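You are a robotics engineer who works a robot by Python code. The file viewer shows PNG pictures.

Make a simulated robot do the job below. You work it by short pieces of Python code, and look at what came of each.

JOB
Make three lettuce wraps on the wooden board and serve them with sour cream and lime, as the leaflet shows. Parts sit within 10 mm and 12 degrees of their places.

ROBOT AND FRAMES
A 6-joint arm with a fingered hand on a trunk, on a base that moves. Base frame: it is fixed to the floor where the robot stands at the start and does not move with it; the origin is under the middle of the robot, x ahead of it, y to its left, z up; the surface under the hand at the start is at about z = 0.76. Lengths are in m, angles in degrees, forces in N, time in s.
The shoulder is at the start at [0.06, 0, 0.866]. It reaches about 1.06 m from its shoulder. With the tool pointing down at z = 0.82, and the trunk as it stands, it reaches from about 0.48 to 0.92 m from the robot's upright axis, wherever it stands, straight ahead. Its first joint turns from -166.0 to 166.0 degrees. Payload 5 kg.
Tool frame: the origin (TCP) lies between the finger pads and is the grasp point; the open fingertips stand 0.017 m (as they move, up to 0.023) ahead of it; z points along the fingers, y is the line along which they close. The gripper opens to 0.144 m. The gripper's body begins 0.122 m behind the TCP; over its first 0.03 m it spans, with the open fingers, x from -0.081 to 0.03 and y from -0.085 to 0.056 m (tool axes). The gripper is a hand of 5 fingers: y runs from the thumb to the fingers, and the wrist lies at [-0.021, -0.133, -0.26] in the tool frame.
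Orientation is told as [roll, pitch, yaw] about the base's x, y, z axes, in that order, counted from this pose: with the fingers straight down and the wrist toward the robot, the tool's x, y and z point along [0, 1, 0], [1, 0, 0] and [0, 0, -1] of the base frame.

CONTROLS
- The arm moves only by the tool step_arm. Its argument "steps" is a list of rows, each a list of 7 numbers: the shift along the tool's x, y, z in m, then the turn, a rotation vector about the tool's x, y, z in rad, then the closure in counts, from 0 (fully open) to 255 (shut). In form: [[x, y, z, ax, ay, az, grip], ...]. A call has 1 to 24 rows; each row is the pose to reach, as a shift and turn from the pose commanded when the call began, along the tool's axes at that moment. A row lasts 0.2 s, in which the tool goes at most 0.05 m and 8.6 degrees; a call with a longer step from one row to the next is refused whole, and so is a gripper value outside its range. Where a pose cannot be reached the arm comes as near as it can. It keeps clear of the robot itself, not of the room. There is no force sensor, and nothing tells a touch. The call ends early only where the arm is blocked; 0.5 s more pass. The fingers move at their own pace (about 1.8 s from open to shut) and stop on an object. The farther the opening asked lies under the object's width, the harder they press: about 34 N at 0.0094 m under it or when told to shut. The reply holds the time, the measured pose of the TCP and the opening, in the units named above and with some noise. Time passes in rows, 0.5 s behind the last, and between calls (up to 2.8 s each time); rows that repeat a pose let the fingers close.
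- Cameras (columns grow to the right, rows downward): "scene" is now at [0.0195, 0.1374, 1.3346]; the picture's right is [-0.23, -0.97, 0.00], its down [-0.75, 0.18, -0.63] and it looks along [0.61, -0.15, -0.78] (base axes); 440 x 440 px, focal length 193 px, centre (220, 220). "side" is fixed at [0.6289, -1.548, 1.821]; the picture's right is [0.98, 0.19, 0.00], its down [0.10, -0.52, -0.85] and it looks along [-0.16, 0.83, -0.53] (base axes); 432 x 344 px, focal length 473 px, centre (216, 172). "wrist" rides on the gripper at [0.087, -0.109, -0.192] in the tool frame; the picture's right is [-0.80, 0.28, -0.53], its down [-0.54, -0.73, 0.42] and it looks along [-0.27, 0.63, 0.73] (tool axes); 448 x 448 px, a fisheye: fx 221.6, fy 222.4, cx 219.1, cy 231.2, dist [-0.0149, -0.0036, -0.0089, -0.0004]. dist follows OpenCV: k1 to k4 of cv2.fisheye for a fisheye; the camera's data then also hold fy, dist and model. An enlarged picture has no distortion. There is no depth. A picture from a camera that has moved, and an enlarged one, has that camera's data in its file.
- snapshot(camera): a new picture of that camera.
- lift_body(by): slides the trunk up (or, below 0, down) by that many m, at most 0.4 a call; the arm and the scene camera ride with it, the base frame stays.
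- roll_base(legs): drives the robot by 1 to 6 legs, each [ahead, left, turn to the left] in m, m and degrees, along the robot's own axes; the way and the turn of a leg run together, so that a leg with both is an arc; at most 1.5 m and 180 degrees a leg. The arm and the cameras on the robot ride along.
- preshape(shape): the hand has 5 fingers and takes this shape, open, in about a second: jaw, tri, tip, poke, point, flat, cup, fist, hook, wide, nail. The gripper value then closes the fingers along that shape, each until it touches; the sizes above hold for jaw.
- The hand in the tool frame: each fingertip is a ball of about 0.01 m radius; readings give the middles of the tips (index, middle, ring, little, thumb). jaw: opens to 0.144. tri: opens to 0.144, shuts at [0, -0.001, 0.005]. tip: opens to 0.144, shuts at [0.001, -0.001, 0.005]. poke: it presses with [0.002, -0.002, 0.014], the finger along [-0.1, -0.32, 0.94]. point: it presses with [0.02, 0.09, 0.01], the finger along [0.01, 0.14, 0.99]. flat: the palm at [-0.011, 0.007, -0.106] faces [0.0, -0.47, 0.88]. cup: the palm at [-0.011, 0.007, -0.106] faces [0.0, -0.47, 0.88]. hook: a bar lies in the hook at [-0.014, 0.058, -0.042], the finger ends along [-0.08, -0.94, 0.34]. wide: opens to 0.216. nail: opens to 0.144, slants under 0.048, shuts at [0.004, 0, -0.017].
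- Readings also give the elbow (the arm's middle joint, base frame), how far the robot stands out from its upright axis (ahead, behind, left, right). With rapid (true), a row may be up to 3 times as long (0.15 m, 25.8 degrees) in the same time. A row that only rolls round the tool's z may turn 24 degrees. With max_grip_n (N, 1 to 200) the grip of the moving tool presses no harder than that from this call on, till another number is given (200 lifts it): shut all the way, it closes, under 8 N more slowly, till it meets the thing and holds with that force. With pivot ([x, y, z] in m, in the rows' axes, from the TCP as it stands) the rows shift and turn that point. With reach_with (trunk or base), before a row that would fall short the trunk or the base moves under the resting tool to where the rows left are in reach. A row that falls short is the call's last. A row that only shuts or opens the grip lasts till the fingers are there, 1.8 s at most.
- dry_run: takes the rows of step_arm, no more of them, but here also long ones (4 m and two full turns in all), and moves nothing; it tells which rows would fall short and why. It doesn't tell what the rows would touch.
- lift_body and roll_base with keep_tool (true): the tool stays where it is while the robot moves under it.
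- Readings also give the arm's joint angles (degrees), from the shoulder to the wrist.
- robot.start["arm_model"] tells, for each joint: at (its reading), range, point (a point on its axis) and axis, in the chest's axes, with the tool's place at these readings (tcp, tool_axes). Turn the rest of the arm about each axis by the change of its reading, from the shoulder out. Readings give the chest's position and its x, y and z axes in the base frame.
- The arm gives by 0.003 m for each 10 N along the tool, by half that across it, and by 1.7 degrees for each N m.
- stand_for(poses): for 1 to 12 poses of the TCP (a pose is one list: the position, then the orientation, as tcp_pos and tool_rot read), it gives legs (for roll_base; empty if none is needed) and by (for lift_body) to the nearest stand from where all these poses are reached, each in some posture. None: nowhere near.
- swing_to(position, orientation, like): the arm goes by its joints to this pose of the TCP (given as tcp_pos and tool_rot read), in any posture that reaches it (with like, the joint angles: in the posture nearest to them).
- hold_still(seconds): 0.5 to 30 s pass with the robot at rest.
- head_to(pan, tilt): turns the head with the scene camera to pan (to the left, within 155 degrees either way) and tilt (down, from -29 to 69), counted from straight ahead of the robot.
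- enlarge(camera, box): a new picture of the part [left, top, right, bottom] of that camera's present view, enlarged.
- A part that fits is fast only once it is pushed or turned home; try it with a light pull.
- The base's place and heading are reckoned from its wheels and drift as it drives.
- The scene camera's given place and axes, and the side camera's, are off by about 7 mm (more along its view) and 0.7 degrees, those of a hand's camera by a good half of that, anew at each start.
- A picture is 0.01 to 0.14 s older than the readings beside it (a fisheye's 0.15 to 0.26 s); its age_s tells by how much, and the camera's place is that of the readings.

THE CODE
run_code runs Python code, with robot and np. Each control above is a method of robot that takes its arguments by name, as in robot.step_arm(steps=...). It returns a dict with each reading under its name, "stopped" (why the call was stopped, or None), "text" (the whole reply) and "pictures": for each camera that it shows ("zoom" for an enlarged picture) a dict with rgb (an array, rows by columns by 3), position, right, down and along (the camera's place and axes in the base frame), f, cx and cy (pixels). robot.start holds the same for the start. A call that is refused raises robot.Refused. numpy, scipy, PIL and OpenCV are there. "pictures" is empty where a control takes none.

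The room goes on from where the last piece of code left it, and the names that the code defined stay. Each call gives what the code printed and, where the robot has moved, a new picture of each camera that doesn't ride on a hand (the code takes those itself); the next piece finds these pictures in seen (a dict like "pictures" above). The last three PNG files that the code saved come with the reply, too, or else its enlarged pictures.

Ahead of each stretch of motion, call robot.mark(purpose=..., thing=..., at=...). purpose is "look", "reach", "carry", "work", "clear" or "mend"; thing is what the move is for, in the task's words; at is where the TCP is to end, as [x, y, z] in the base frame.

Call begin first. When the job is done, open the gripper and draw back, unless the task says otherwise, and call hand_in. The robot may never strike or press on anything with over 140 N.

Request:
begin()

```text
The code runs in /workdir/runs/start0.
time_s: 0.0
tcp_pos: [0.513, 0.0091, 1.0195]
tool_rot: [0.0, 0.1, 0.1]
opening: 0.1437
shape: jaw
fingertips: [[0.0089, 0.0814, 0.0051], [-0.0156, 0.0823, 0.0056], [-0.0389, 0.0826, 0.0006], [-0.0617, 0.0806, -0.0255], [-0.0003, -0.0828, 0.0027]]
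joint angles: [2.2, -20.6, 0.0, 106.3, -16.8, 67.2, -20.9]
elbow: [-0.025, 0.0048, 1.2111]
trunk travel left (down, up): [-0.275, 0.315]
robot x, y, heading: [-0.0036, 0.0028, 0.1]
stands out: [0.62, 0.319, 0.319, 0.319]
chest position: [0.0007, -0.0, 0.8652]
chest axes: [[1.0, 0.0, -0.0003], [0.0, 1.0, -0.0004], [0.0003, 0.0004, 1.0]]
head pan, tilt: [-13.5, 50.9]
at 0 s; pictures: scene, side
```

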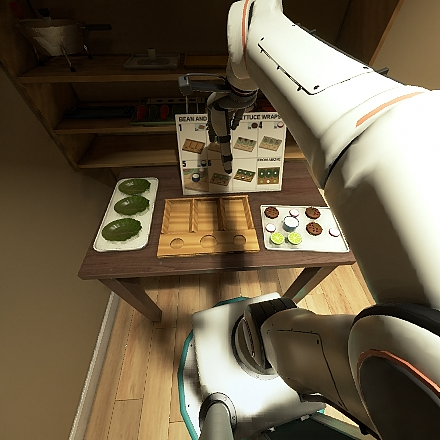

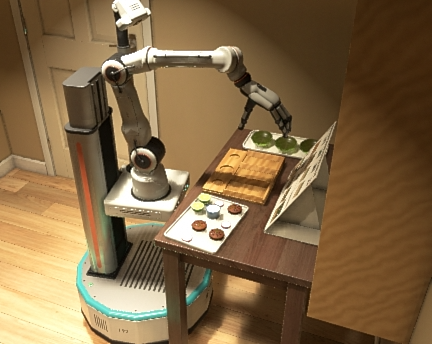

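```python
import numpy as np, cv2
from PIL import Image
print(robot.start.keys())
print(robot.start['arm_model'])
def save(p,name,scale=1):
    im=Image.fromarray(p['rgb'])
    if scale!=1: im=im.resize((int(im.width*scale),int(im.height*scale)),Image.LANCZOS)
    im.save(name)
r=robot.enlarge(camera='scene',box=[170,100,294,200]); print(r['text']); z1=r['pictures']['zoom']; print(z1['rgb'].shape, {k:v for k,v in z1.items() if k!='rgb'})
save(z1,'a.png',2)
r=robot.enlarge(camera='scene',box=[250,180,360,270]); z2=r['pictures']['zoom'];save(z2,'b.png',2)
r=robot.snapshot(camera='wrist'); w0=r['pictures']['wrist'];save(w0,'c.png',2)
print({k:v for k,v in w0.items() if k!='rgb'})
```

```text
dict_keys(['stopped', 'text', 'time_s', 'tcp_pos', 'tool_rot', 'opening', 'shape', 'fingertips', 'joint angles', 'elbow', 'trunk travel left (down, up)', 'robot x, y, heading', 'stands out', 'chest position', 'chest axes', 'head pan, tilt', 'pictures', 'arm_model'])
{'at': [2.16, -20.55, 0.0, 106.35, -16.82, 67.16, -20.93], 'range': [[-164.0, 164.0], [-84.0, 118.0], [0.0, 0.0], [2.0, 147.0], [-164.0, 164.0], [-164.0, 164.0], [-172.0, 172.0]], 'point': [[0.0598, -0.0003, -0.1714], [0.0598, -0.0003, 0.0003], [0.0225, 0.001, 0.0996], [-0.0278, 0.0028, 0.3452], [0.1002, -0.002, 0.3939], [0.3782, -0.0126, 0.4144], [0.4203, -0.0125, 0.3585]], 'axis': [[0.0003, 0.0004, -1.0], [0.0378, 0.9993, 0.0004], [0.0, 0.0, 0.0], [0.0378, 0.9993, 0.0004], [0.9966, -0.0377, 0.0736], [0.5482, 0.8088, -0.2128], [0.6021, 0.0003, -0.7985]], 'slides': [False, False, False, False, False, False, False], 'tcp': [0.5116, 0.0089, 0.1543], 'tool_axes': [[0.0001, 1.0, 0.0005], [1.0, -0.0001, 0.0003], [0.0003, 0.0005, -1.0]]}
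3.55 times; it has an f, cx and cy of its own
(440, 440, 3) {'position': array([0.0195, 0.1374, 1.3346]), 'right': array([-2.339e-01, -9.723e-01,  5.000e-04]), 'down': array([-0.7547,  0.1812, -0.6305]), 'along': array([ 0.6129, -0.1478, -0.7762]), 'f': 685.8, 'cx': 177.4, 'cy': 468.4, 'age_s': 0.093}
{'position': array([0.4046, 0.0962, 1.212 ]), 'right': array([ 0.2841, -0.7959,  0.5348]), 'down': array([-0.7256, -0.543 , -0.4226]), 'along': array([ 0.6267, -0.2679, -0.7317]), 'f': 221.6, 'cx': 219.1, 'cy': 231.2, 'fy': 222.4, 'dist': array([-0.0149, -0.0036, -0.0089, -0.0004]), 'model': 'fisheye', 'age_s': 0.164}
at 0 s; pictures: a.png, b.png, c.png
```

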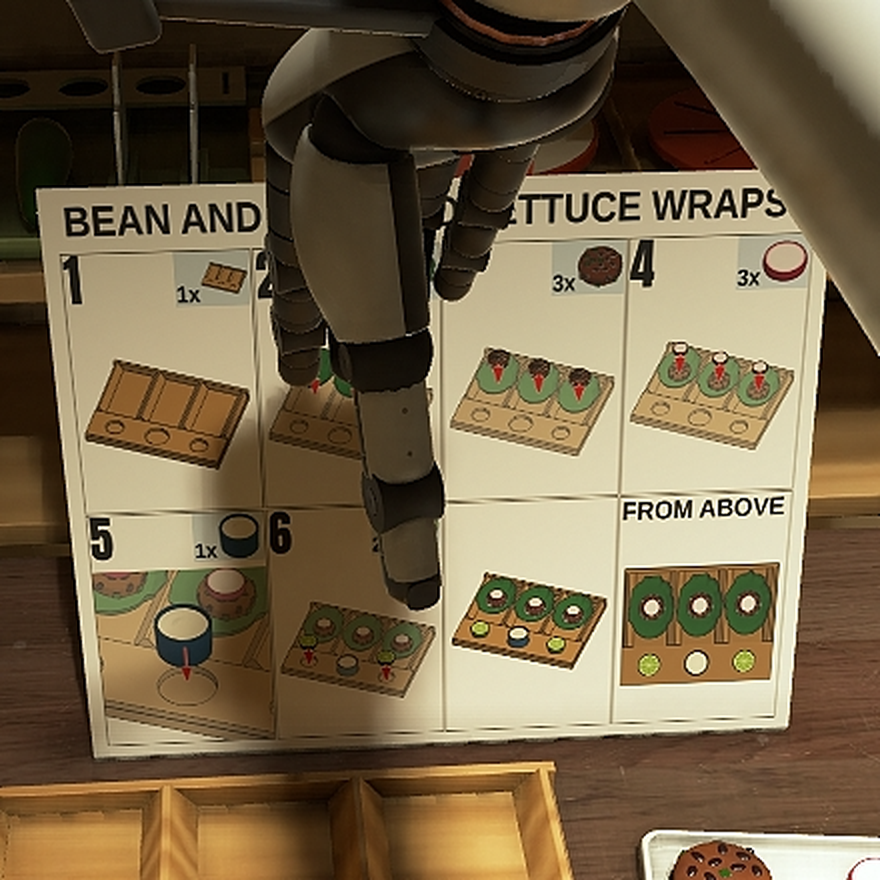

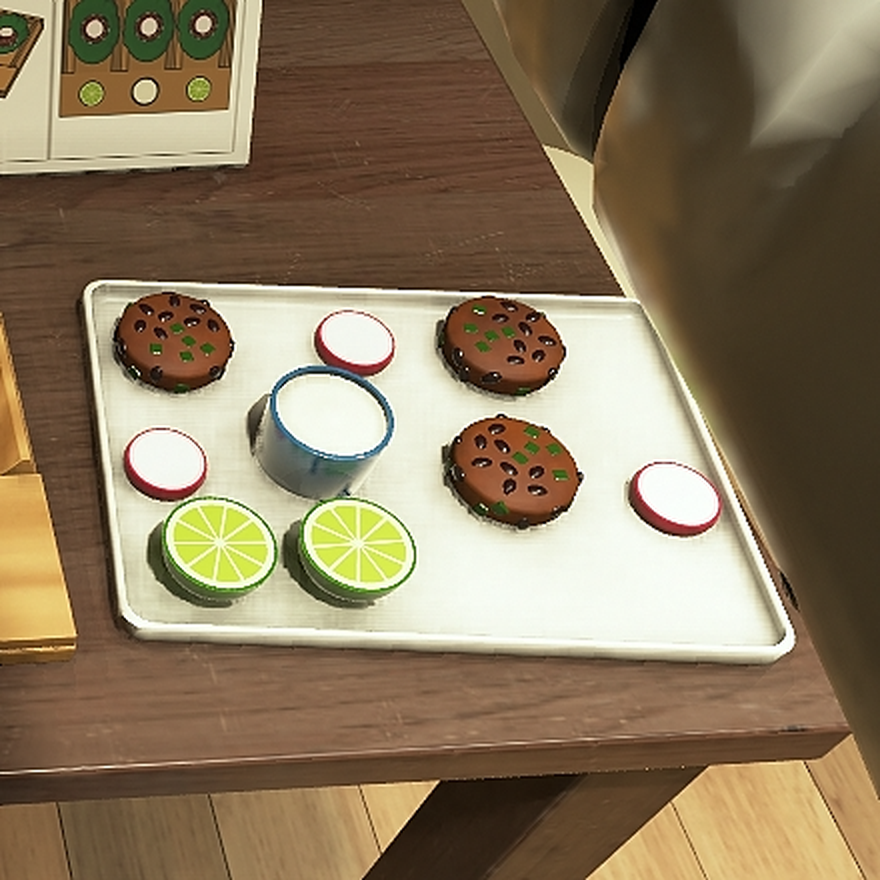

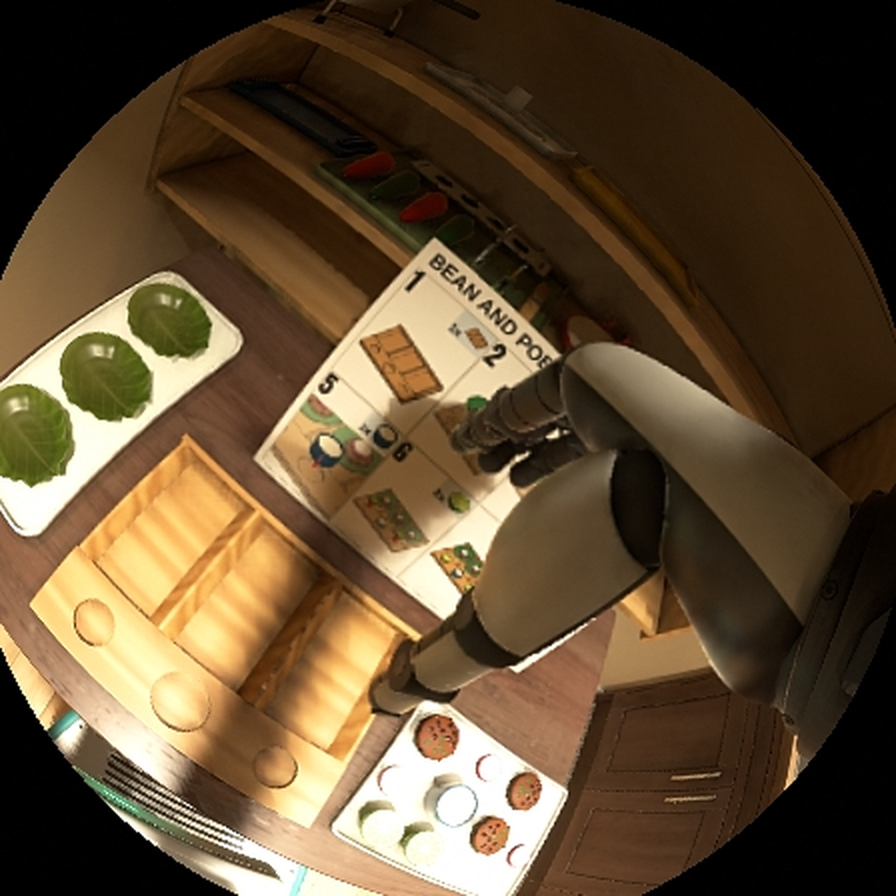

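```python
def zoom(cam,box,name=None,scale=2):
    r=robot.enlarge(camera=cam,box=box); z=r['pictures']['zoom']
    if name: save(z,name,scale)
    return z
z3=zoom('scene',[228,152,288,196],'a.png')
z4=zoom('scene',[85,165,175,260],'b.png')
z5=zoom('scene',[150,170,270,275],'c.png')
```

```text
at 0 s; pictures: a.png, b.png, c.png
```

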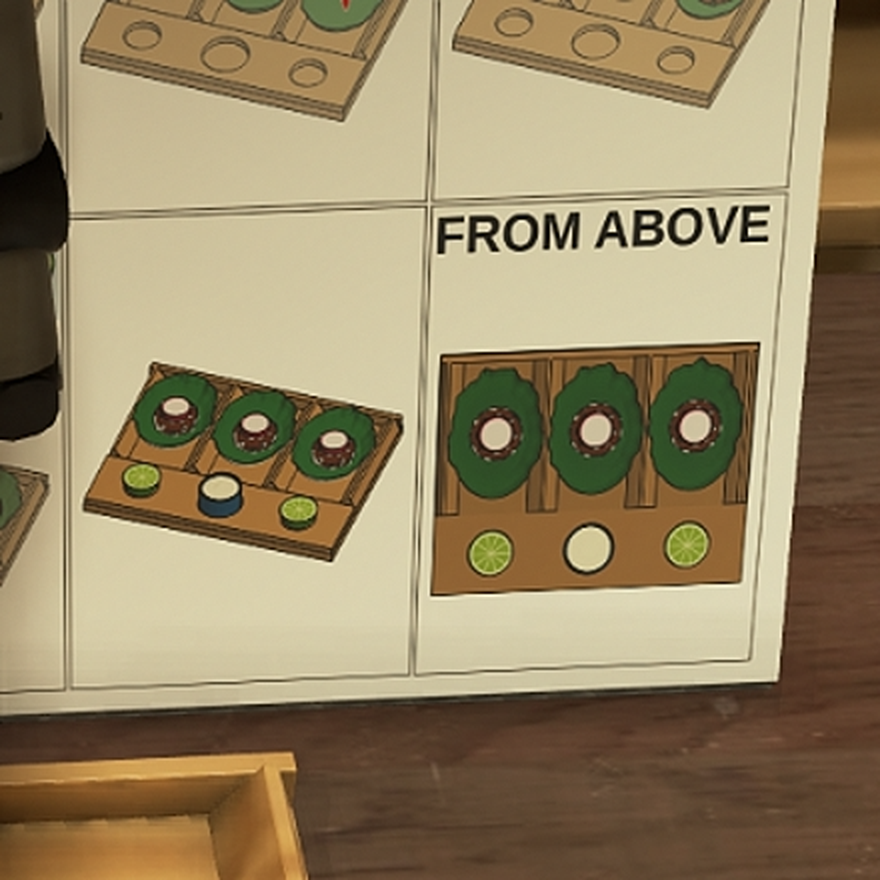

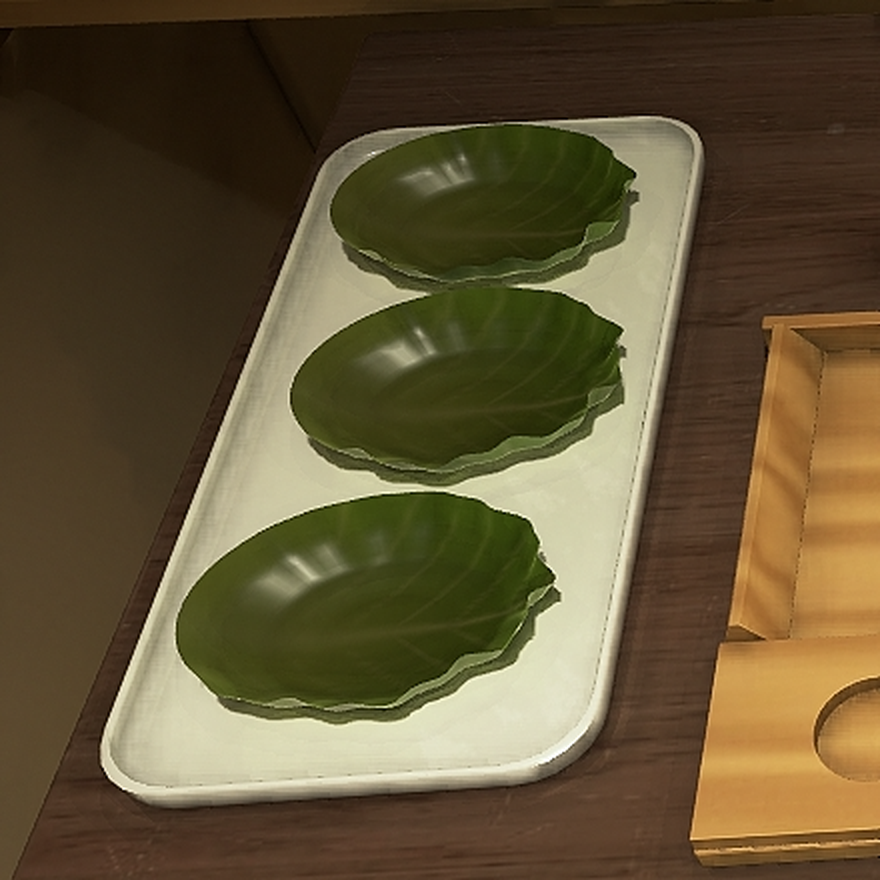

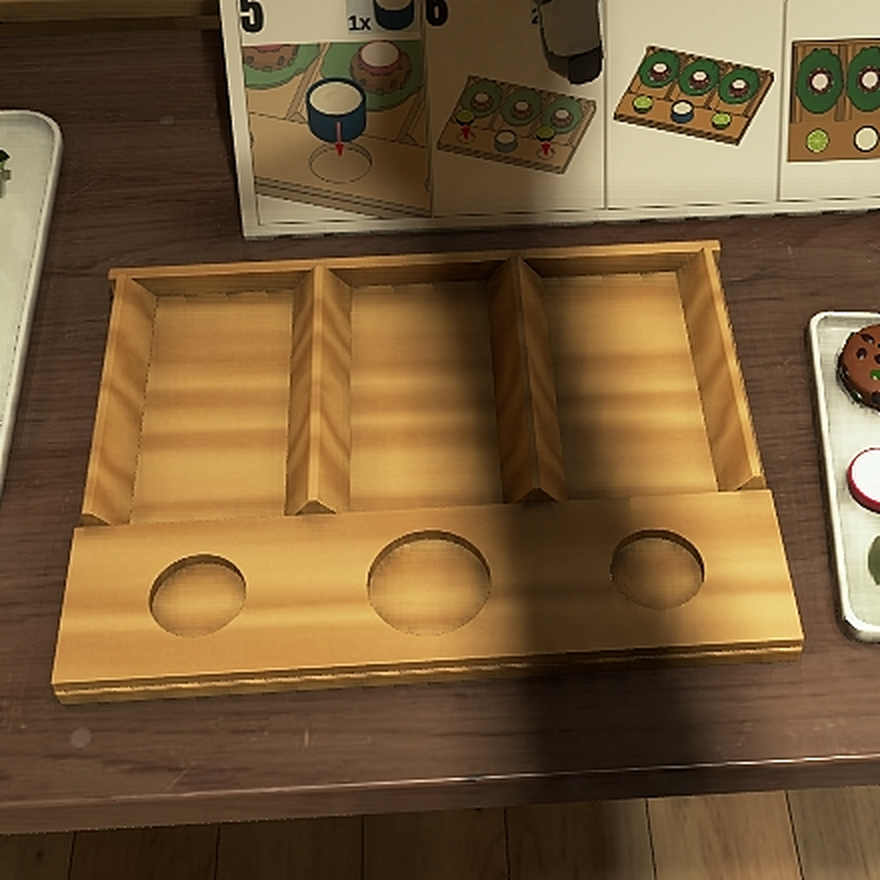

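```python
s1=zoom('side',[232,115,322,175],'a.png')
s2=zoom('side',[165,180,265,260],'b.png')
s3=zoom('side',[195,135,295,215],'c.png')
print({k:v for k,v in s1.items() if k!='rgb'},s1['rgb'].shape)
```

```text
{'position': array([ 0.6289, -1.548 ,  1.821 ]), 'right': array([0.9813, 0.1923, 0.    ]), 'down': array([ 0.1024, -0.5228, -0.8463]), 'along': array([-0.1627,  0.8305, -0.5327]), 'f': 2268.3, 'cx': -76.8, 'cy': 301.6, 'age_s': 0.11} (344, 432, 3)
at 0 s; pictures: a.png, b.png, c.png
```

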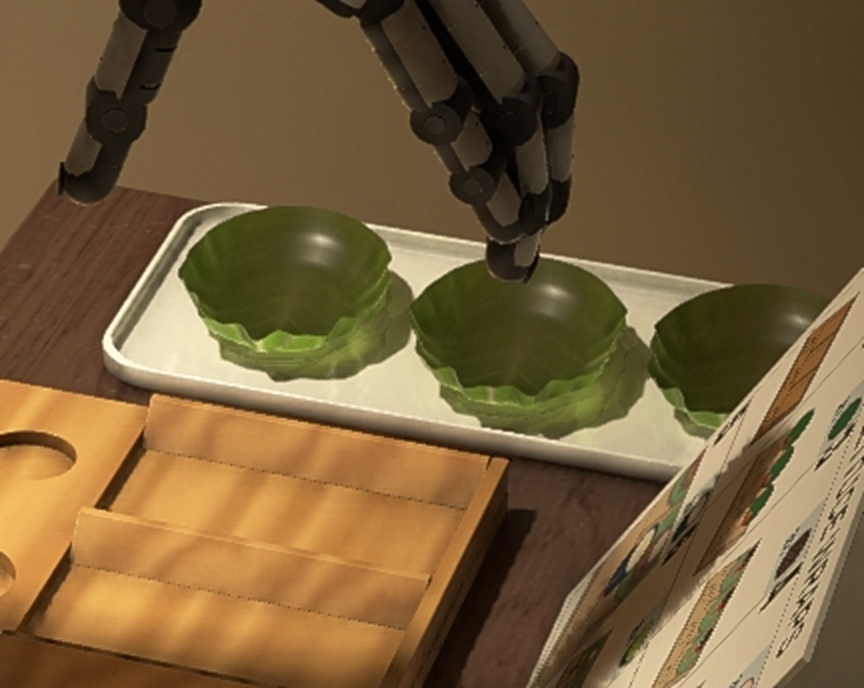

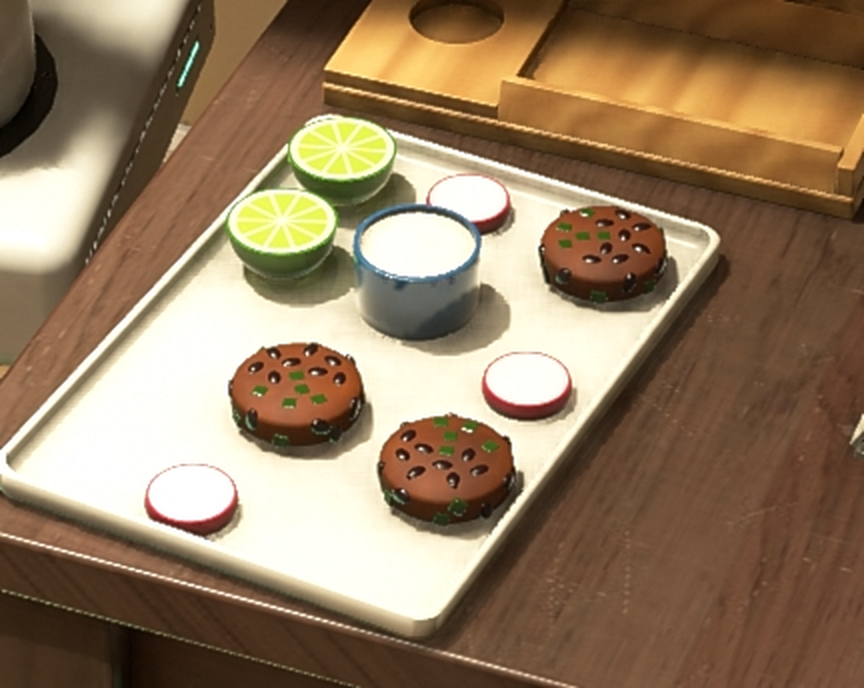

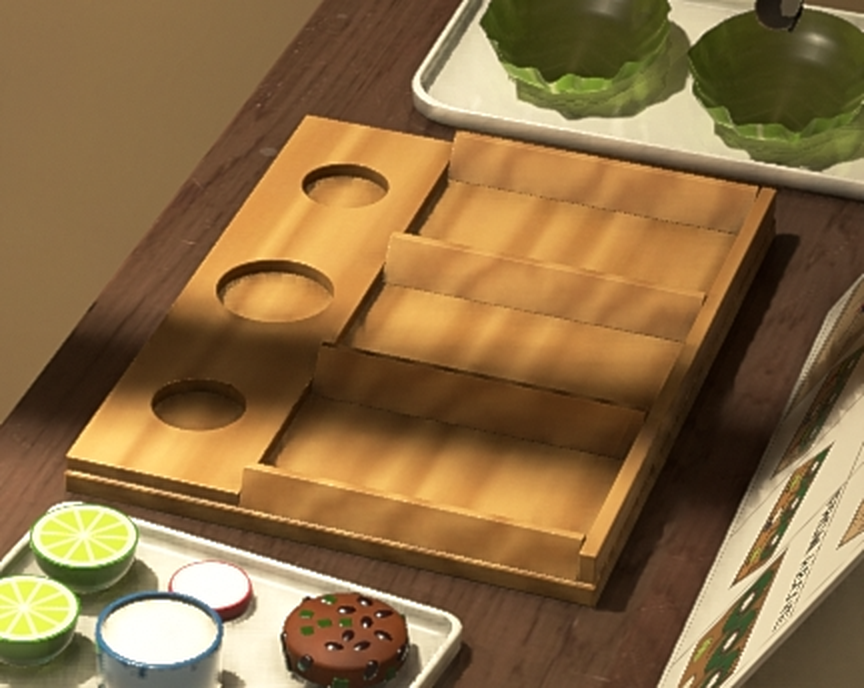

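```python
z6=zoom('scene',[254,162,284,188],'a.png')
w1=zoom('wrist',[150,150,290,310],'b.png')
z7=zoom('scene',[230,116,290,160],'c.png')
```

```text
at 0 s; pictures: a.png, b.png, c.png
```

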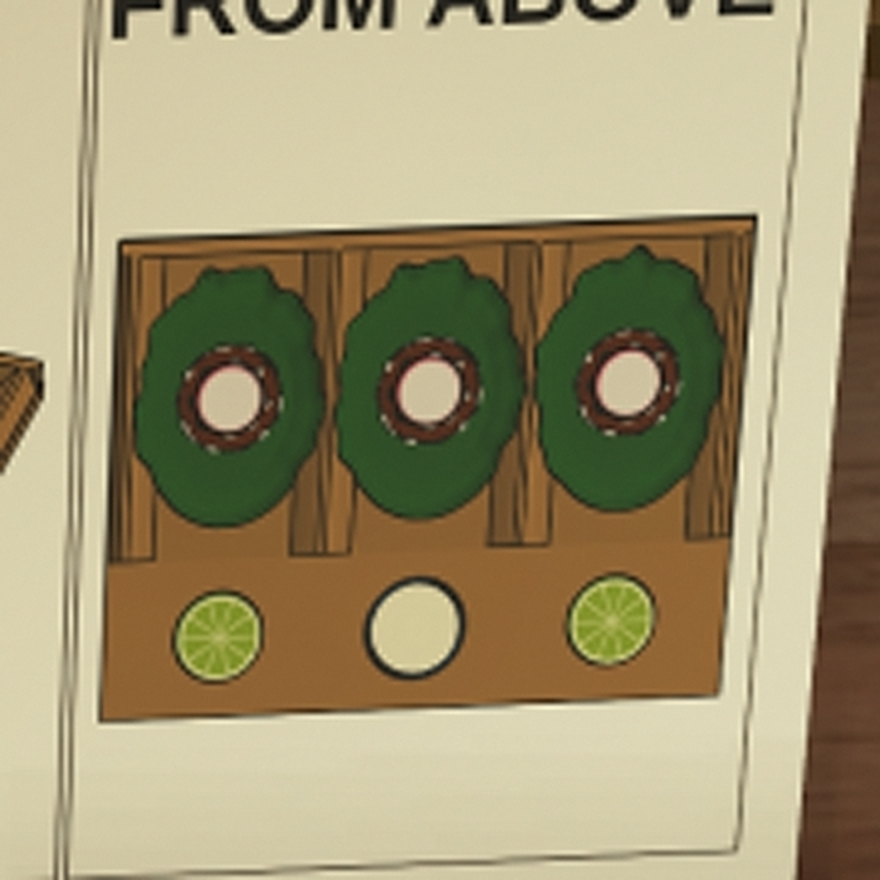

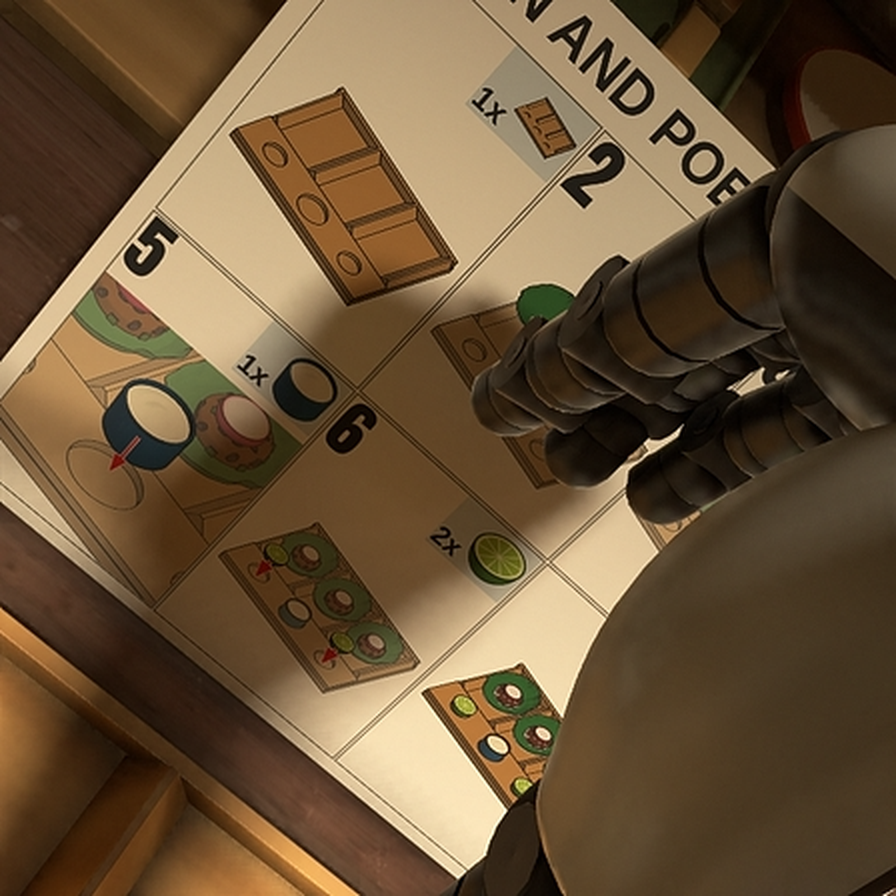

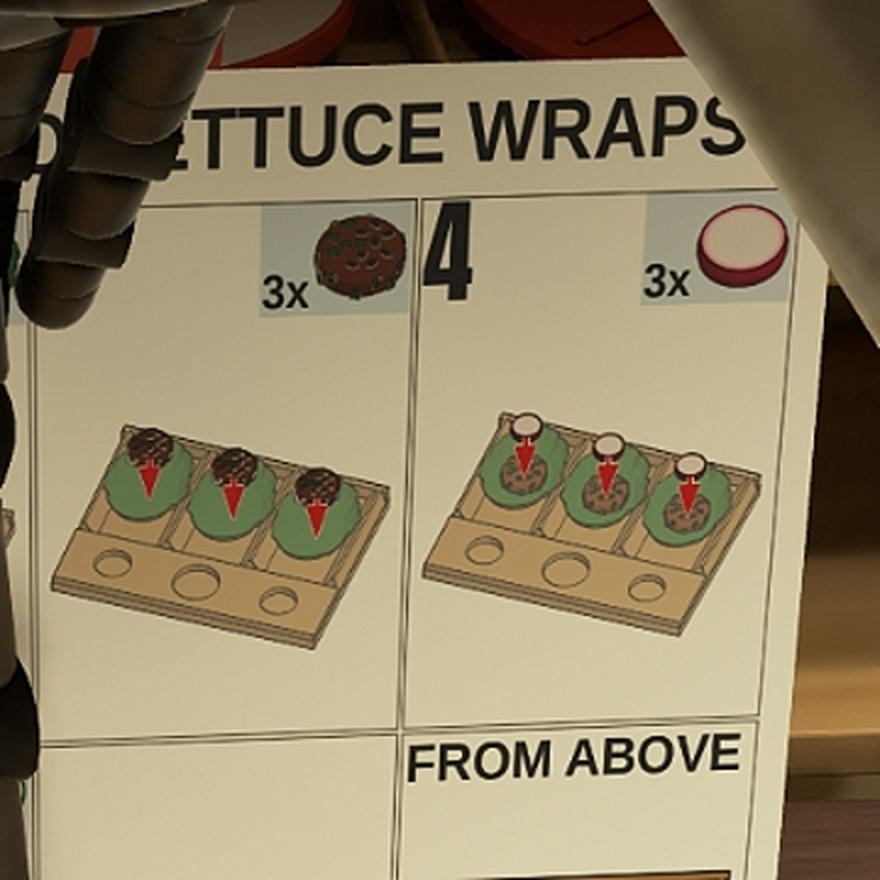

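```python
w2=zoom('wrist',[0,125,135,275],'a.png')
w3=zoom('wrist',[10,210,220,420],'b.png')
w4=zoom('wrist',[160,335,290,448],'c.png')
for w in (w2,w3,w4): print({k:v for k,v in w.items() if k!='rgb'},w['rgb'].shape)
```

```text
{'position': array([0.4046, 0.0962, 1.212 ]), 'right': array([ 0.2841, -0.7959,  0.5348]), 'down': array([-0.7256, -0.543 , -0.4226]), 'along': array([ 0.6267, -0.2679, -0.7317]), 'f': 180.8, 'cx': 387.5, 'cy': 387.5, 'age_s': 0.164} (448, 448, 3)
{'position': array([0.4046, 0.0962, 1.212 ]), 'right': array([ 0.2841, -0.7959,  0.5348]), 'down': array([-0.7256, -0.543 , -0.4226]), 'along': array([ 0.6267, -0.2679, -0.7317]), 'f': 195.5, 'cx': 419.0, 'cy': 28.6, 'age_s': 0.164} (448, 448, 3)
{'position': array([0.4046, 0.0962, 1.212 ]), 'right': array([ 0.2841, -0.7959,  0.5348]), 'down': array([-0.7256, -0.543 , -0.4226]), 'along': array([ 0.6267, -0.2679, -0.7317]), 'f': 372.7, 'cx': 204.1, 'cy': -188.7, 'age_s': 0.164} (448, 448, 3)
at 0 s; pictures: a.png, b.png, c.png
```

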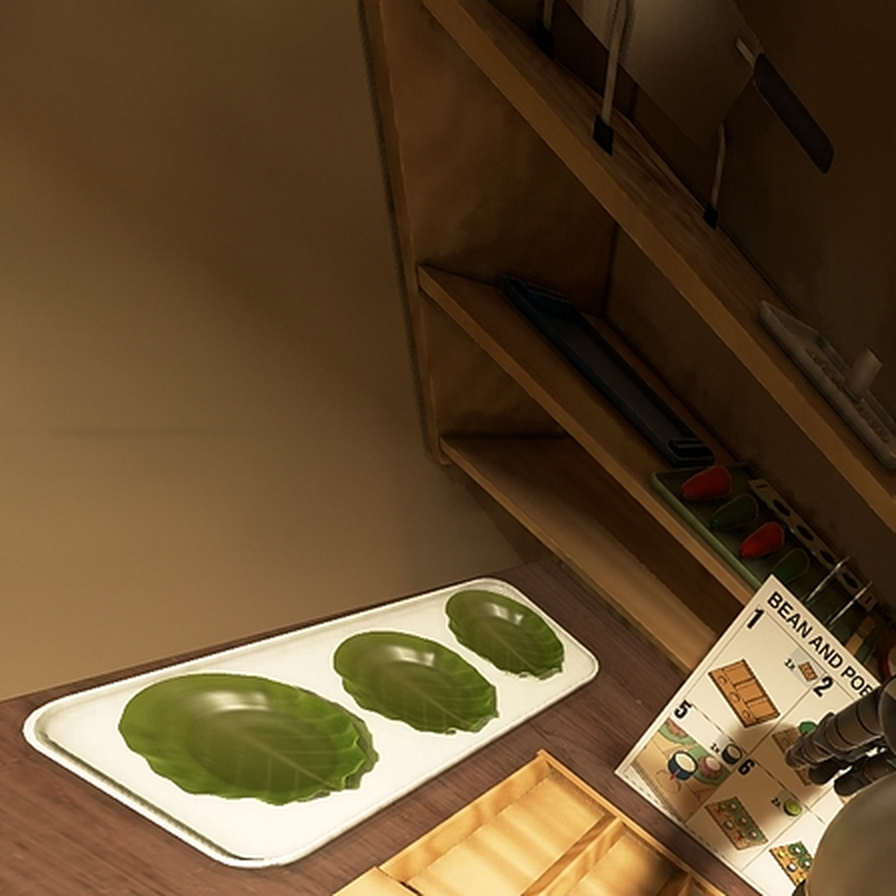

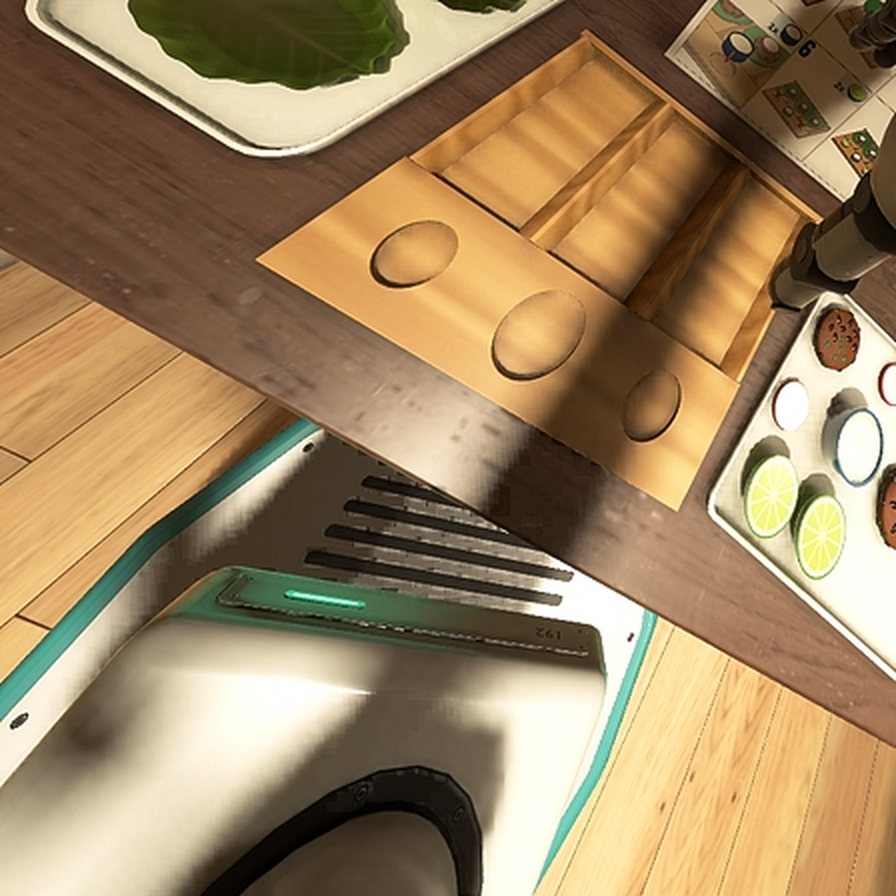

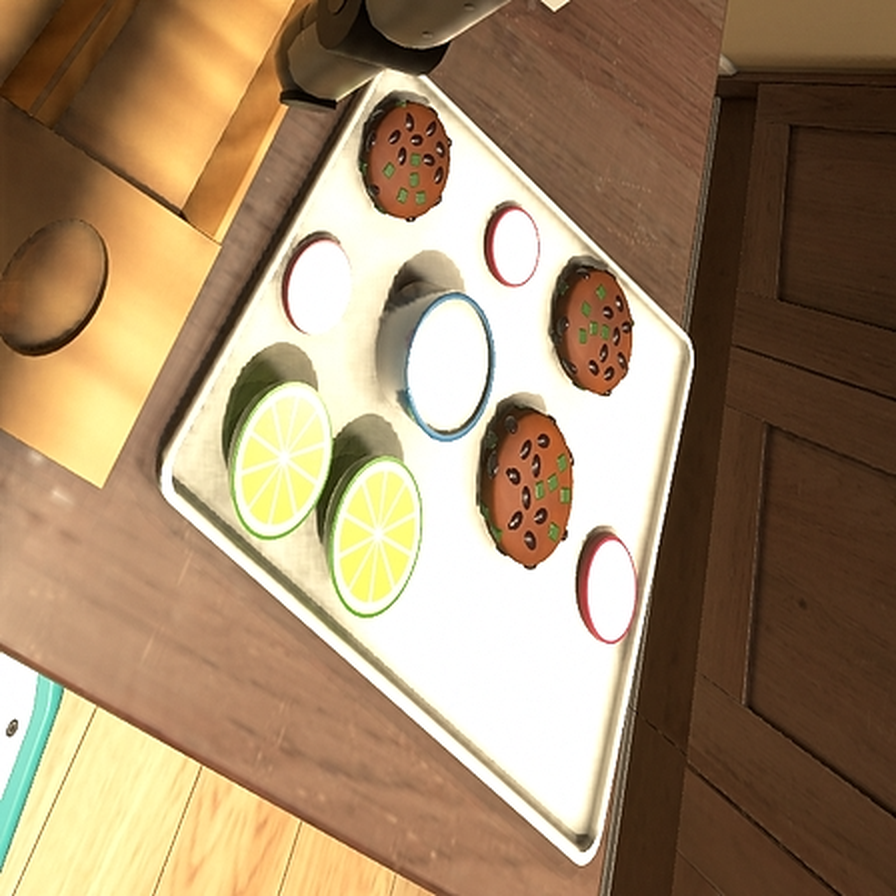

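```python
from scipy.optimize import least_squares
from scipy.spatial.transform import Rotation as Rot
def camR(p): return np.array([p['right'],p['down'],p['along']]).T
def orth(R):
    u,s,vt=np.linalg.svd(R); return u@vt
corr={'scene':np.zeros(6),'side':np.zeros(6),'wrist':np.zeros(6)}
def campose(p,cam,c=None):
    c=corr[cam] if c is None else c
    R=orth(camR(p)); 
    return np.array(p['position'])+R@c[:3], R@Rot.from_rotvec(c[3:]).as_matrix()
def proj(p,cam,X,c=None,s=2):
    o,R=campose(p,cam,c); q=(np.atleast_2d(X)-o)@R
    if p.get('model')=='fisheye':
        r=np.hypot(q[:,0],q[:,1]); th=np.arctan2(r,q[:,2]); k=p['dist']
        td=th*(1+k[0]*th**2+k[1]*th**4+k[2]*th**6+k[3]*th**8)
        uv=np.stack([p['f']*td*q[:,0]/r+p['cx'],p['fy']*td*q[:,1]/r+p['cy']],1)
    else:
        uv=np.stack([p['f']*q[:,0]/q[:,2]+p['cx'],p['f']*q[:,1]/q[:,2]+p['cy']],1)
    return uv*s
def ray(p,cam,uv,s=2):
    o,R=campose(p,cam); u,v=uv[0]/s,uv[1]/s
    if p.get('model')=='fisheye':
        x=(u-p['cx'])/p['f']; y=(v-p['cy'])/p['fy']; td=np.hypot(x,y); th=td;k=p['dist']
        for _ in range(20): th=td/(1+k[0]*th**2+k[1]*th**4+k[2]*th**6+k[3]*th**8)
        d=np.array([np.sin(th)*x/td,np.sin(th)*y/td,np.cos(th)])
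    else: d=np.array([(u-p['cx'])/p['f'],(v-p['cy'])/p['f'],1])
    d=R@d; return o,d/np.linalg.norm(d)
def onz(p,cam,uv,z,s=2):
    o,d=ray(p,cam,uv,s); return o+d*(z-o[2])/d[2]
def tri(obs):
    A=np.zeros((3,3));b=np.zeros(3)
    for p,cam,uv in obs:
        o,d=ray(p,cam,uv);M=np.eye(3)-np.outer(d,d);A+=M;b+=M@o
    return np.linalg.solve(A,b)
S,D,W='scene','side','wrist'
obs={
'bFL':[(z5,S,(53,684)),(s3,D,(305,115)),(w3,W,(257,260))],
'bFR':[(z5,S,(803,639)),(s3,D,(67,459)),(w3,W,(679,511)),(w4,W,(102,487))],
'bBL':[(z5,S,(109,270)),(s3,D,(776,190)),(w3,W,(586,30))],
'bBR':[(z5,S,(719,240)),(s3,D,(595,557))],
'hL':[(z5,S,(198,595.5)),(s3,D,(345.5,186)),(w3,W,(415,254))],
'hM':[(z5,S,(429.5,583)),(s3,D,(275,291)),(w3,W,(538.5,335))],
'hR':[(z5,S,(657.5,569.5)),(s3,D,(199,404)),(w3,W,(652,405))],
'lime1':[(z2,S,(220,543)),(s2,D,(342,148)),(w4,W,(283,459))],
'lime2':[(z2,S,(358,543)),(s2,D,(282,219)),(w4,W,(377,534))],
'cup':[(z2,S,(332,412)),(s2,D,(417,241)),(w4,W,(450,366))],
'rA':[(z2,S,(165,459)),(s2,D,(468,197)),(w4,W,(319,285))],
'rB':[(z2,S,(355,338)),(s2,D,(527,378)),(w4,W,(514,245))],
'rC':[(z2,S,(676,494)),(s2,D,(191,492)),(w4,W,(611,587))],
'p1':[(z2,S,(174,333)),(s2,D,(603,242)),(w4,W,(409,160))],
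'p2':[(z2,S,(504,338)),(s2,D,(447,457)),(w4,W,(598,330))],
'p3':[(z2,S,(517,463)),(s2,D,(296,383)),(w4,W,(531,489))],
}
def BA(obs,extra=None,show=True):
    names=list(obs); X0=np.array([tri(obs[n]) for n in names])
    cams=[S,D,W]; sig={S:np.r_[.005,.005,.008,[np.radians(.5)]*3],D:np.r_[.005,.005,.008,[np.radians(.5)]*3],W:np.r_[.003,.003,.004,[np.radians(.3)]*3]}
    def f(x):
        c={k:x[6*i:6*i+6] for i,k in enumerate(cams)}; X=x[18:].reshape(-1,3); r=[]
        for n,P in zip(names,X):
            for p,cam,uv in obs[n]: r+=list((proj(p,cam,P,c[cam])[0]-uv)/1.5)
        for k in cams: r+=list(c[k]/sig[k])
        if extra: r+=list(extra(dict(zip(names,X)),c))
        return np.array(r)
    sol=least_squares(f,np.r_[[*corr[S],*corr[D],*corr[W]],X0.ravel()],loss='soft_l1',x_scale=0.001)
    for i,k in enumerate(cams): corr[k]=sol.x[6*i:6*i+6]
    P=dict(zip(names,sol.x[18:].reshape(-1,3)))
    if show:
        for k in cams: print(k,np.round(corr[k][:3]*1000,1),np.round(np.degrees(corr[k][3:]),2))
        for n in names: print(n,np.round(P[n],4),[np.round(proj(p,cam,P[n])[0]-uv,1).tolist() for p,cam,uv in obs[n]])
    return P
def lev(X,c):
    z=[X[k][2] for k in ('bFL','bFR','hL','hM','hR')]
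    r=[(a-np.mean(z))/0.0005 for a in z]
    for g in (('rA','rB','rC'),('p1','p2','p3'),('lime1','lime2'),('bBL','bBR')):
        z=[X[k][2] for k in g]; r+=[(a-np.mean(z))/0.0007 for a in z]
    return r
P=BA(obs,lev)
```

```text
scene [ 5.1 -2.9  2.5] [-0.28  0.22  0.13]
side [ 0.6  0.3 -0.9] [-0.43  0.5  -0.13]
wrist [-2.  -0.1 -1.4] [-0.01 -0.02  0.  ]
bFL [0.3599 0.2548 0.7795] [[-0.0, -0.1], [1.7, 0.7], [-0.5, 1.3]]
bFR [ 0.3036 -0.073   0.7792] [[1.7, -0.7], [-0.3, -1.0], [-1.7, -0.5], [-0.1, -0.2]]
bBL [0.6028 0.2132 0.7879] [[0.4, -0.3], [0.0, -0.2], [-0.6, 0.1]]
bBR [ 0.5463 -0.1148  0.7882] [[-0.0, 0.3], [0.1, 0.1]]
hL [0.3902 0.1888 0.7794] [[-0.4, 0.2], [-0.3, -0.1], [0.7, 0.0]]
hM [0.3717 0.0846 0.7794] [[-0.4, 0.2], [-0.9, -0.3], [1.2, -0.7]]
hR [ 0.3542 -0.0196  0.7795] [[-0.4, -0.4], [-0.5, 1.0], [-0.4, -0.0]]
lime1 [ 0.3265 -0.1439  0.7897] [[0.3, -0.3], [-0.3, -0.3], [-0.3, -0.2]]
lime2 [ 0.3126 -0.2     0.79  ] [[-0.1, -0.1], [0.2, 0.4], [-0.2, 0.3]]
cup [ 0.3735 -0.2158  0.7992] [[-0.4, 0.1], [-0.7, -0.0], [0.5, -0.3]]
rA [ 0.3834 -0.1469  0.7735] [[0.3, -0.0], [0.8, 0.0], [-0.4, 0.5]]
rB [ 0.4294 -0.2645  0.7735] [[-0.1, 0.1], [0.7, 0.0], [0.1, 0.7]]
rC [ 0.3118 -0.3603  0.7735] [[0.4, -0.6], [0.9, 0.3], [-1.2, 0.9]]
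p1 [ 0.4467 -0.1768  0.7807] [[0.2, 1.2], [0.1, -0.3], [0.6, -0.6]]
p2 [ 0.4077 -0.3284  0.7807] [[-0.4, -0.3], [-0.4, 0.1], [0.1, -0.0]]
p3 [ 0.339  -0.2944  0.7806] [[-0.3, 1.2], [-0.5, -0.5], [1.8, -0.9]]
at 0 s; pictures: none, as the robot has not moved
```

```python
by=P['bFL']-P['bFR']; by[2]=0; Wb=np.linalg.norm(by); by/=Wb; bx=np.array([by[1],-by[0],0])
B0=(P['bFL']+P['bFR'])/2; 
def toB(X): X=np.array(X); return np.array([(X-B0)@bx,(X-B0)@by,X[2]])
def fromB(a,b,z): X=B0+a*bx+b*by; X[2]=z; return X
byaw=np.degrees(np.arctan2(bx[1],bx[0])); print(byaw,Wb)
for k in ('bBL','bBR','hL','hM','hR'): print(k,toB(P[k]).round(4))
Lb=(toB(P['bBL'])[0]+toB(P['bBR'])[0])/2
H=cv2.getPerspectiveTransform(np.float32([[100,721],[720,696],[757,215],[120,240]]),np.float32([[0,Wb/2],[0,-Wb/2],[Lb,-Wb/2],[Lb,Wb/2]]))
pts={'limeL':(218,637),'cup':(415,628),'limeR':(611,620),'r1':(231,398),'r2':(430,390),'r3':(629,382),'l1 base':(220,527),'l2 base':(417,519),'l3base':(615,511),'l1tip':(238,267),'l2tip':(440,259),'l3tip':(641,245),'l2 left':(336,400),'l2 right':(524,385),'ridge front':(320,554)}
for k,v in pts.items(): print(k,cv2.perspectiveTransform(np.float32([[v]]),H)[0,0].round(4))
def ortho(p,cam,x0,x1,y0,y1,z,res=0.0005):
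    xs=np.arange(x1,x0,-res); ys=np.arange(y1,y0,-res)
    Xg,Yg=np.meshgrid(xs,ys,indexing='ij'); X=np.stack([Xg.ravel(),Yg.ravel(),np.full(Xg.size,z)],1)
    uv=proj(p,cam,X,s=1).reshape(*Xg.shape,2).astype(np.float32)-0.5
    im=cv2.remap(p['rgb'],uv[...,0],uv[...,1],cv2.INTER_CUBIC)
    im=np.ascontiguousarray(im)
    for x in np.arange(np.ceil(x0/.05)*.05,x1,.05):
        r=int((x1-x)/res); cv2.line(im,(0,r),(im.shape[1],r),(0,200,255),1); cv2.putText(im,'%.2f'%x,(2,r-2),0,.4,(255,0,0),1)
    for y in np.arange(np.ceil(y0/.05)*.05,y1,.05):
        c=int((y1-y)/res); cv2.line(im,(c,0),(c,im.shape[0]),(0,200,255),1); cv2.putText(im,'%.2f'%y,(c+2,12),0,.4,(255,0,0),1)
    return im
ims=[ortho(p,c,0.38,0.78,0.24,0.48,0.79) for p,c in ((z4,S),(w0,W),(s1,D))]
Image.fromarray(np.hstack(ims)).save('a.png')
zl=[zoom('scene',b) for b in ([98,208,146,252],[108,184,154,226],[112,165,156,205])]
Image.fromarray(np.hstack([z['rgb'] for z in zl])).save('b.png')
sl=zoom('side',[246,120,306,165],'c.png')
```

```text
-9.740283449208679 0.33258719889773286
bBL [0.2465 0.1664 0.7879]
bBR [ 0.2462 -0.1665  0.7882]
hL [0.041  0.1064 0.7794]
hM [4.050e-02 6.000e-04 7.794e-01]
hR [ 0.0408 -0.1051  0.7795]
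limeL [0.0416 0.1051]
cup [ 0.0422 -0.    ]
limeR [ 0.0422 -0.1047]
r1 [0.1645 0.1043]
r2 [ 0.1646 -0.0005]
r3 [ 0.1647 -0.1054]
l1 base [0.0987 0.1069]
l2 base [0.0987 0.0024]
l3base [ 0.0988 -0.1028]
l1tip [0.2305 0.104 ]
l2tip [ 0.2306 -0.0016]
l3tip [ 0.2336 -0.1066]
l2 left [0.1614 0.0489]
l2 right [ 0.1652 -0.05  ]
ridge front [0.0826 0.0529]
at 0 s; pictures: a.png, b.png, c.png
```

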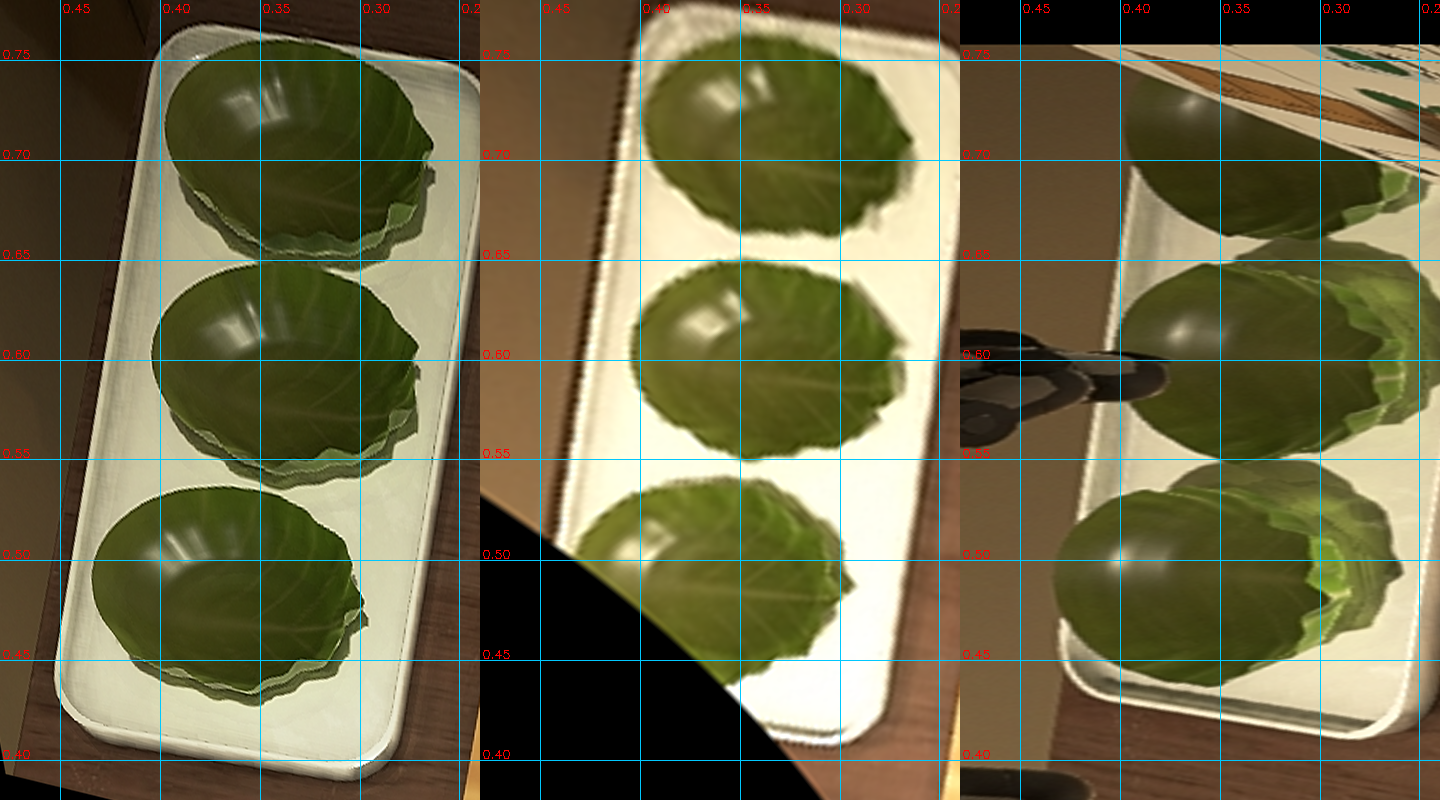

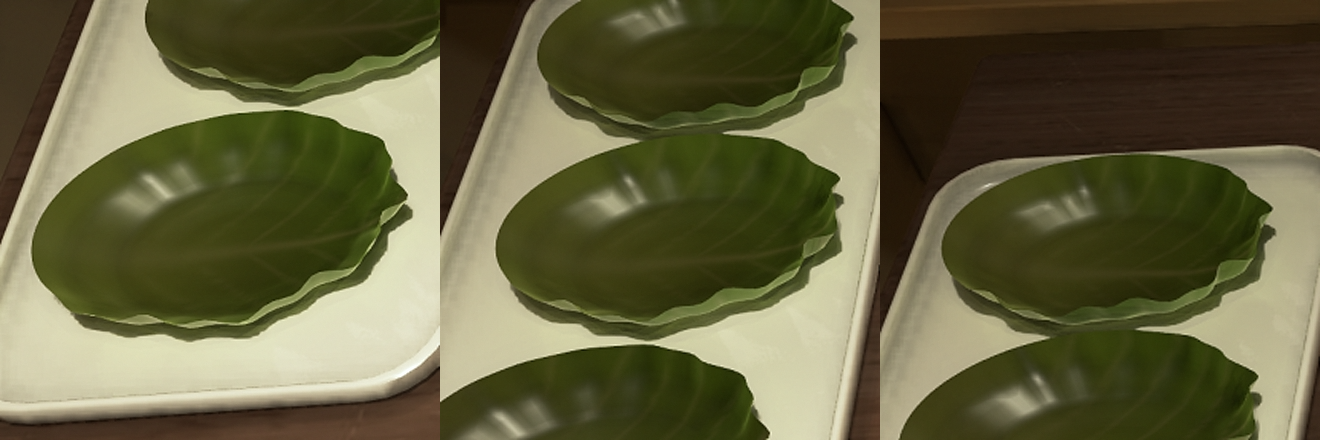

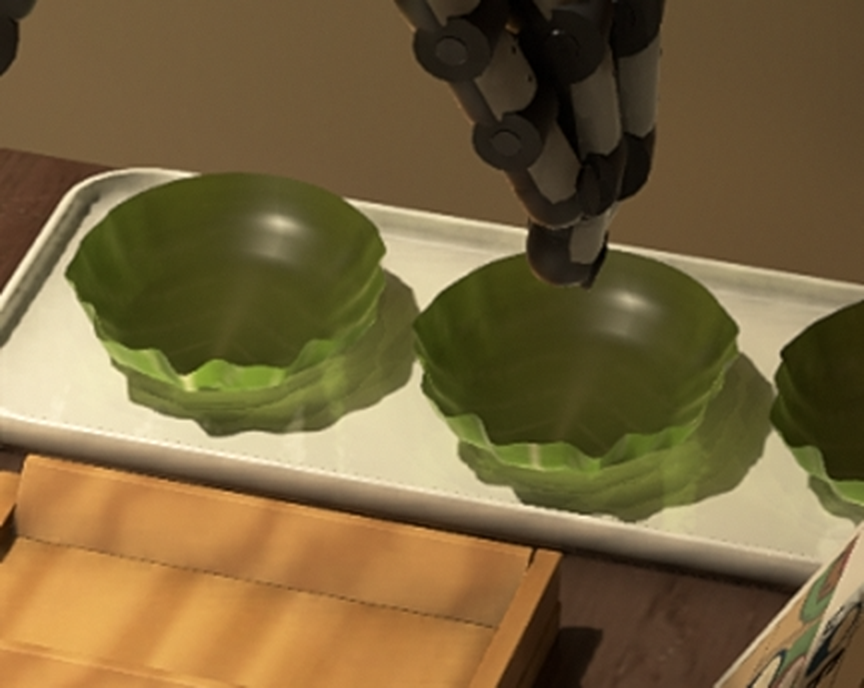

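```python
sc0=robot.start['pictures']['scene']; sd0=robot.start['pictures']['side']
zw=zoom('scene',[40,250,220,440],'a.png')
print('leaflet BL',tri([(z5,S,(246,238)),(w3,W,(666,55)),(w2,W,(615,773))]))
print('leaflet TL',tri([(z1,S,(37,188)),(w2,W,(772,575))]))
print('leaflet BR',onz(z1,S,(789,727),0.762))
print('ridge1 front top',toB(tri([(z5,S,(309,500)),(s3,D,(392,234))])))
print('ridge2 front top',toB(tri([(z5,S,(539,487)),(s3,D,(322,345))])))
print('ridge1 back top',toB(tri([(z5,S,(319,267)),(s3,D,(703,296))])))
print('bay floor back corner L',toB(tri([(z5,S,(157,295)),(s3,D,(737,234))])))
print('board bottom FR',toB(tri([(z5,S,(801,659)),(s3,D,(68,490))])))
print('leaf1 tip',tri([(z4,S,(555,578)),(sl,D,(192,375))]))
print('leaf3 tip',tri([(z4,S,(636,176)),(w0,W,(212,325))]))
print('shelf corner',tri([(w2,W,(421,267)),(sc0,S,(2*17,2*75))]))
for uv in [(112,292),(76,438)]: print('baseboard',onz(sc0,S,uv,0.08,s=1))
print('table corners',onz(sc0,S,(78,275),0.76,s=1),onz(z4,S,(370,35),0.76),onz(z2,S,(848,730),0.76))
import inspect
print([m for m in dir(robot) if not m.startswith('_')])
```

```text
leaflet BL [0.63954667 0.1386627  0.76031141]
leaflet TL [0.78980618 0.11292018 1.02245131]
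leaflet BR [ 0.56599751 -0.27624367  0.762     ]
ridge1 front top [0.08271983 0.05481085 0.79029654]
ridge2 front top [ 0.08302568 -0.0535185   0.79106204]
ridge1 back top [0.23801659 0.05292894 0.79049771]
bay floor back corner L [0.23525249 0.14107161 0.77571657]
board bottom FR [-6.99263071e-06 -1.66961832e-01  7.61656470e-01]
leaf1 tip [0.48251091 0.29975621 0.78691594]
leaf3 tip [0.75192868 0.28102645 0.76444517]
shelf corner [0.72827256 0.4487832  1.11658939]
baseboard [0.59012628 0.70138913 0.08      ]
baseboard [-0.03572968  0.78974656  0.08      ]
table corners [0.36197207 0.50002147 0.76      ] [0.89084118 0.40346314 0.76      ] [ 0.19796213 -0.36944317  0.76      ]
['Refused', 'start']
at 0 s; pictures: a.png
```

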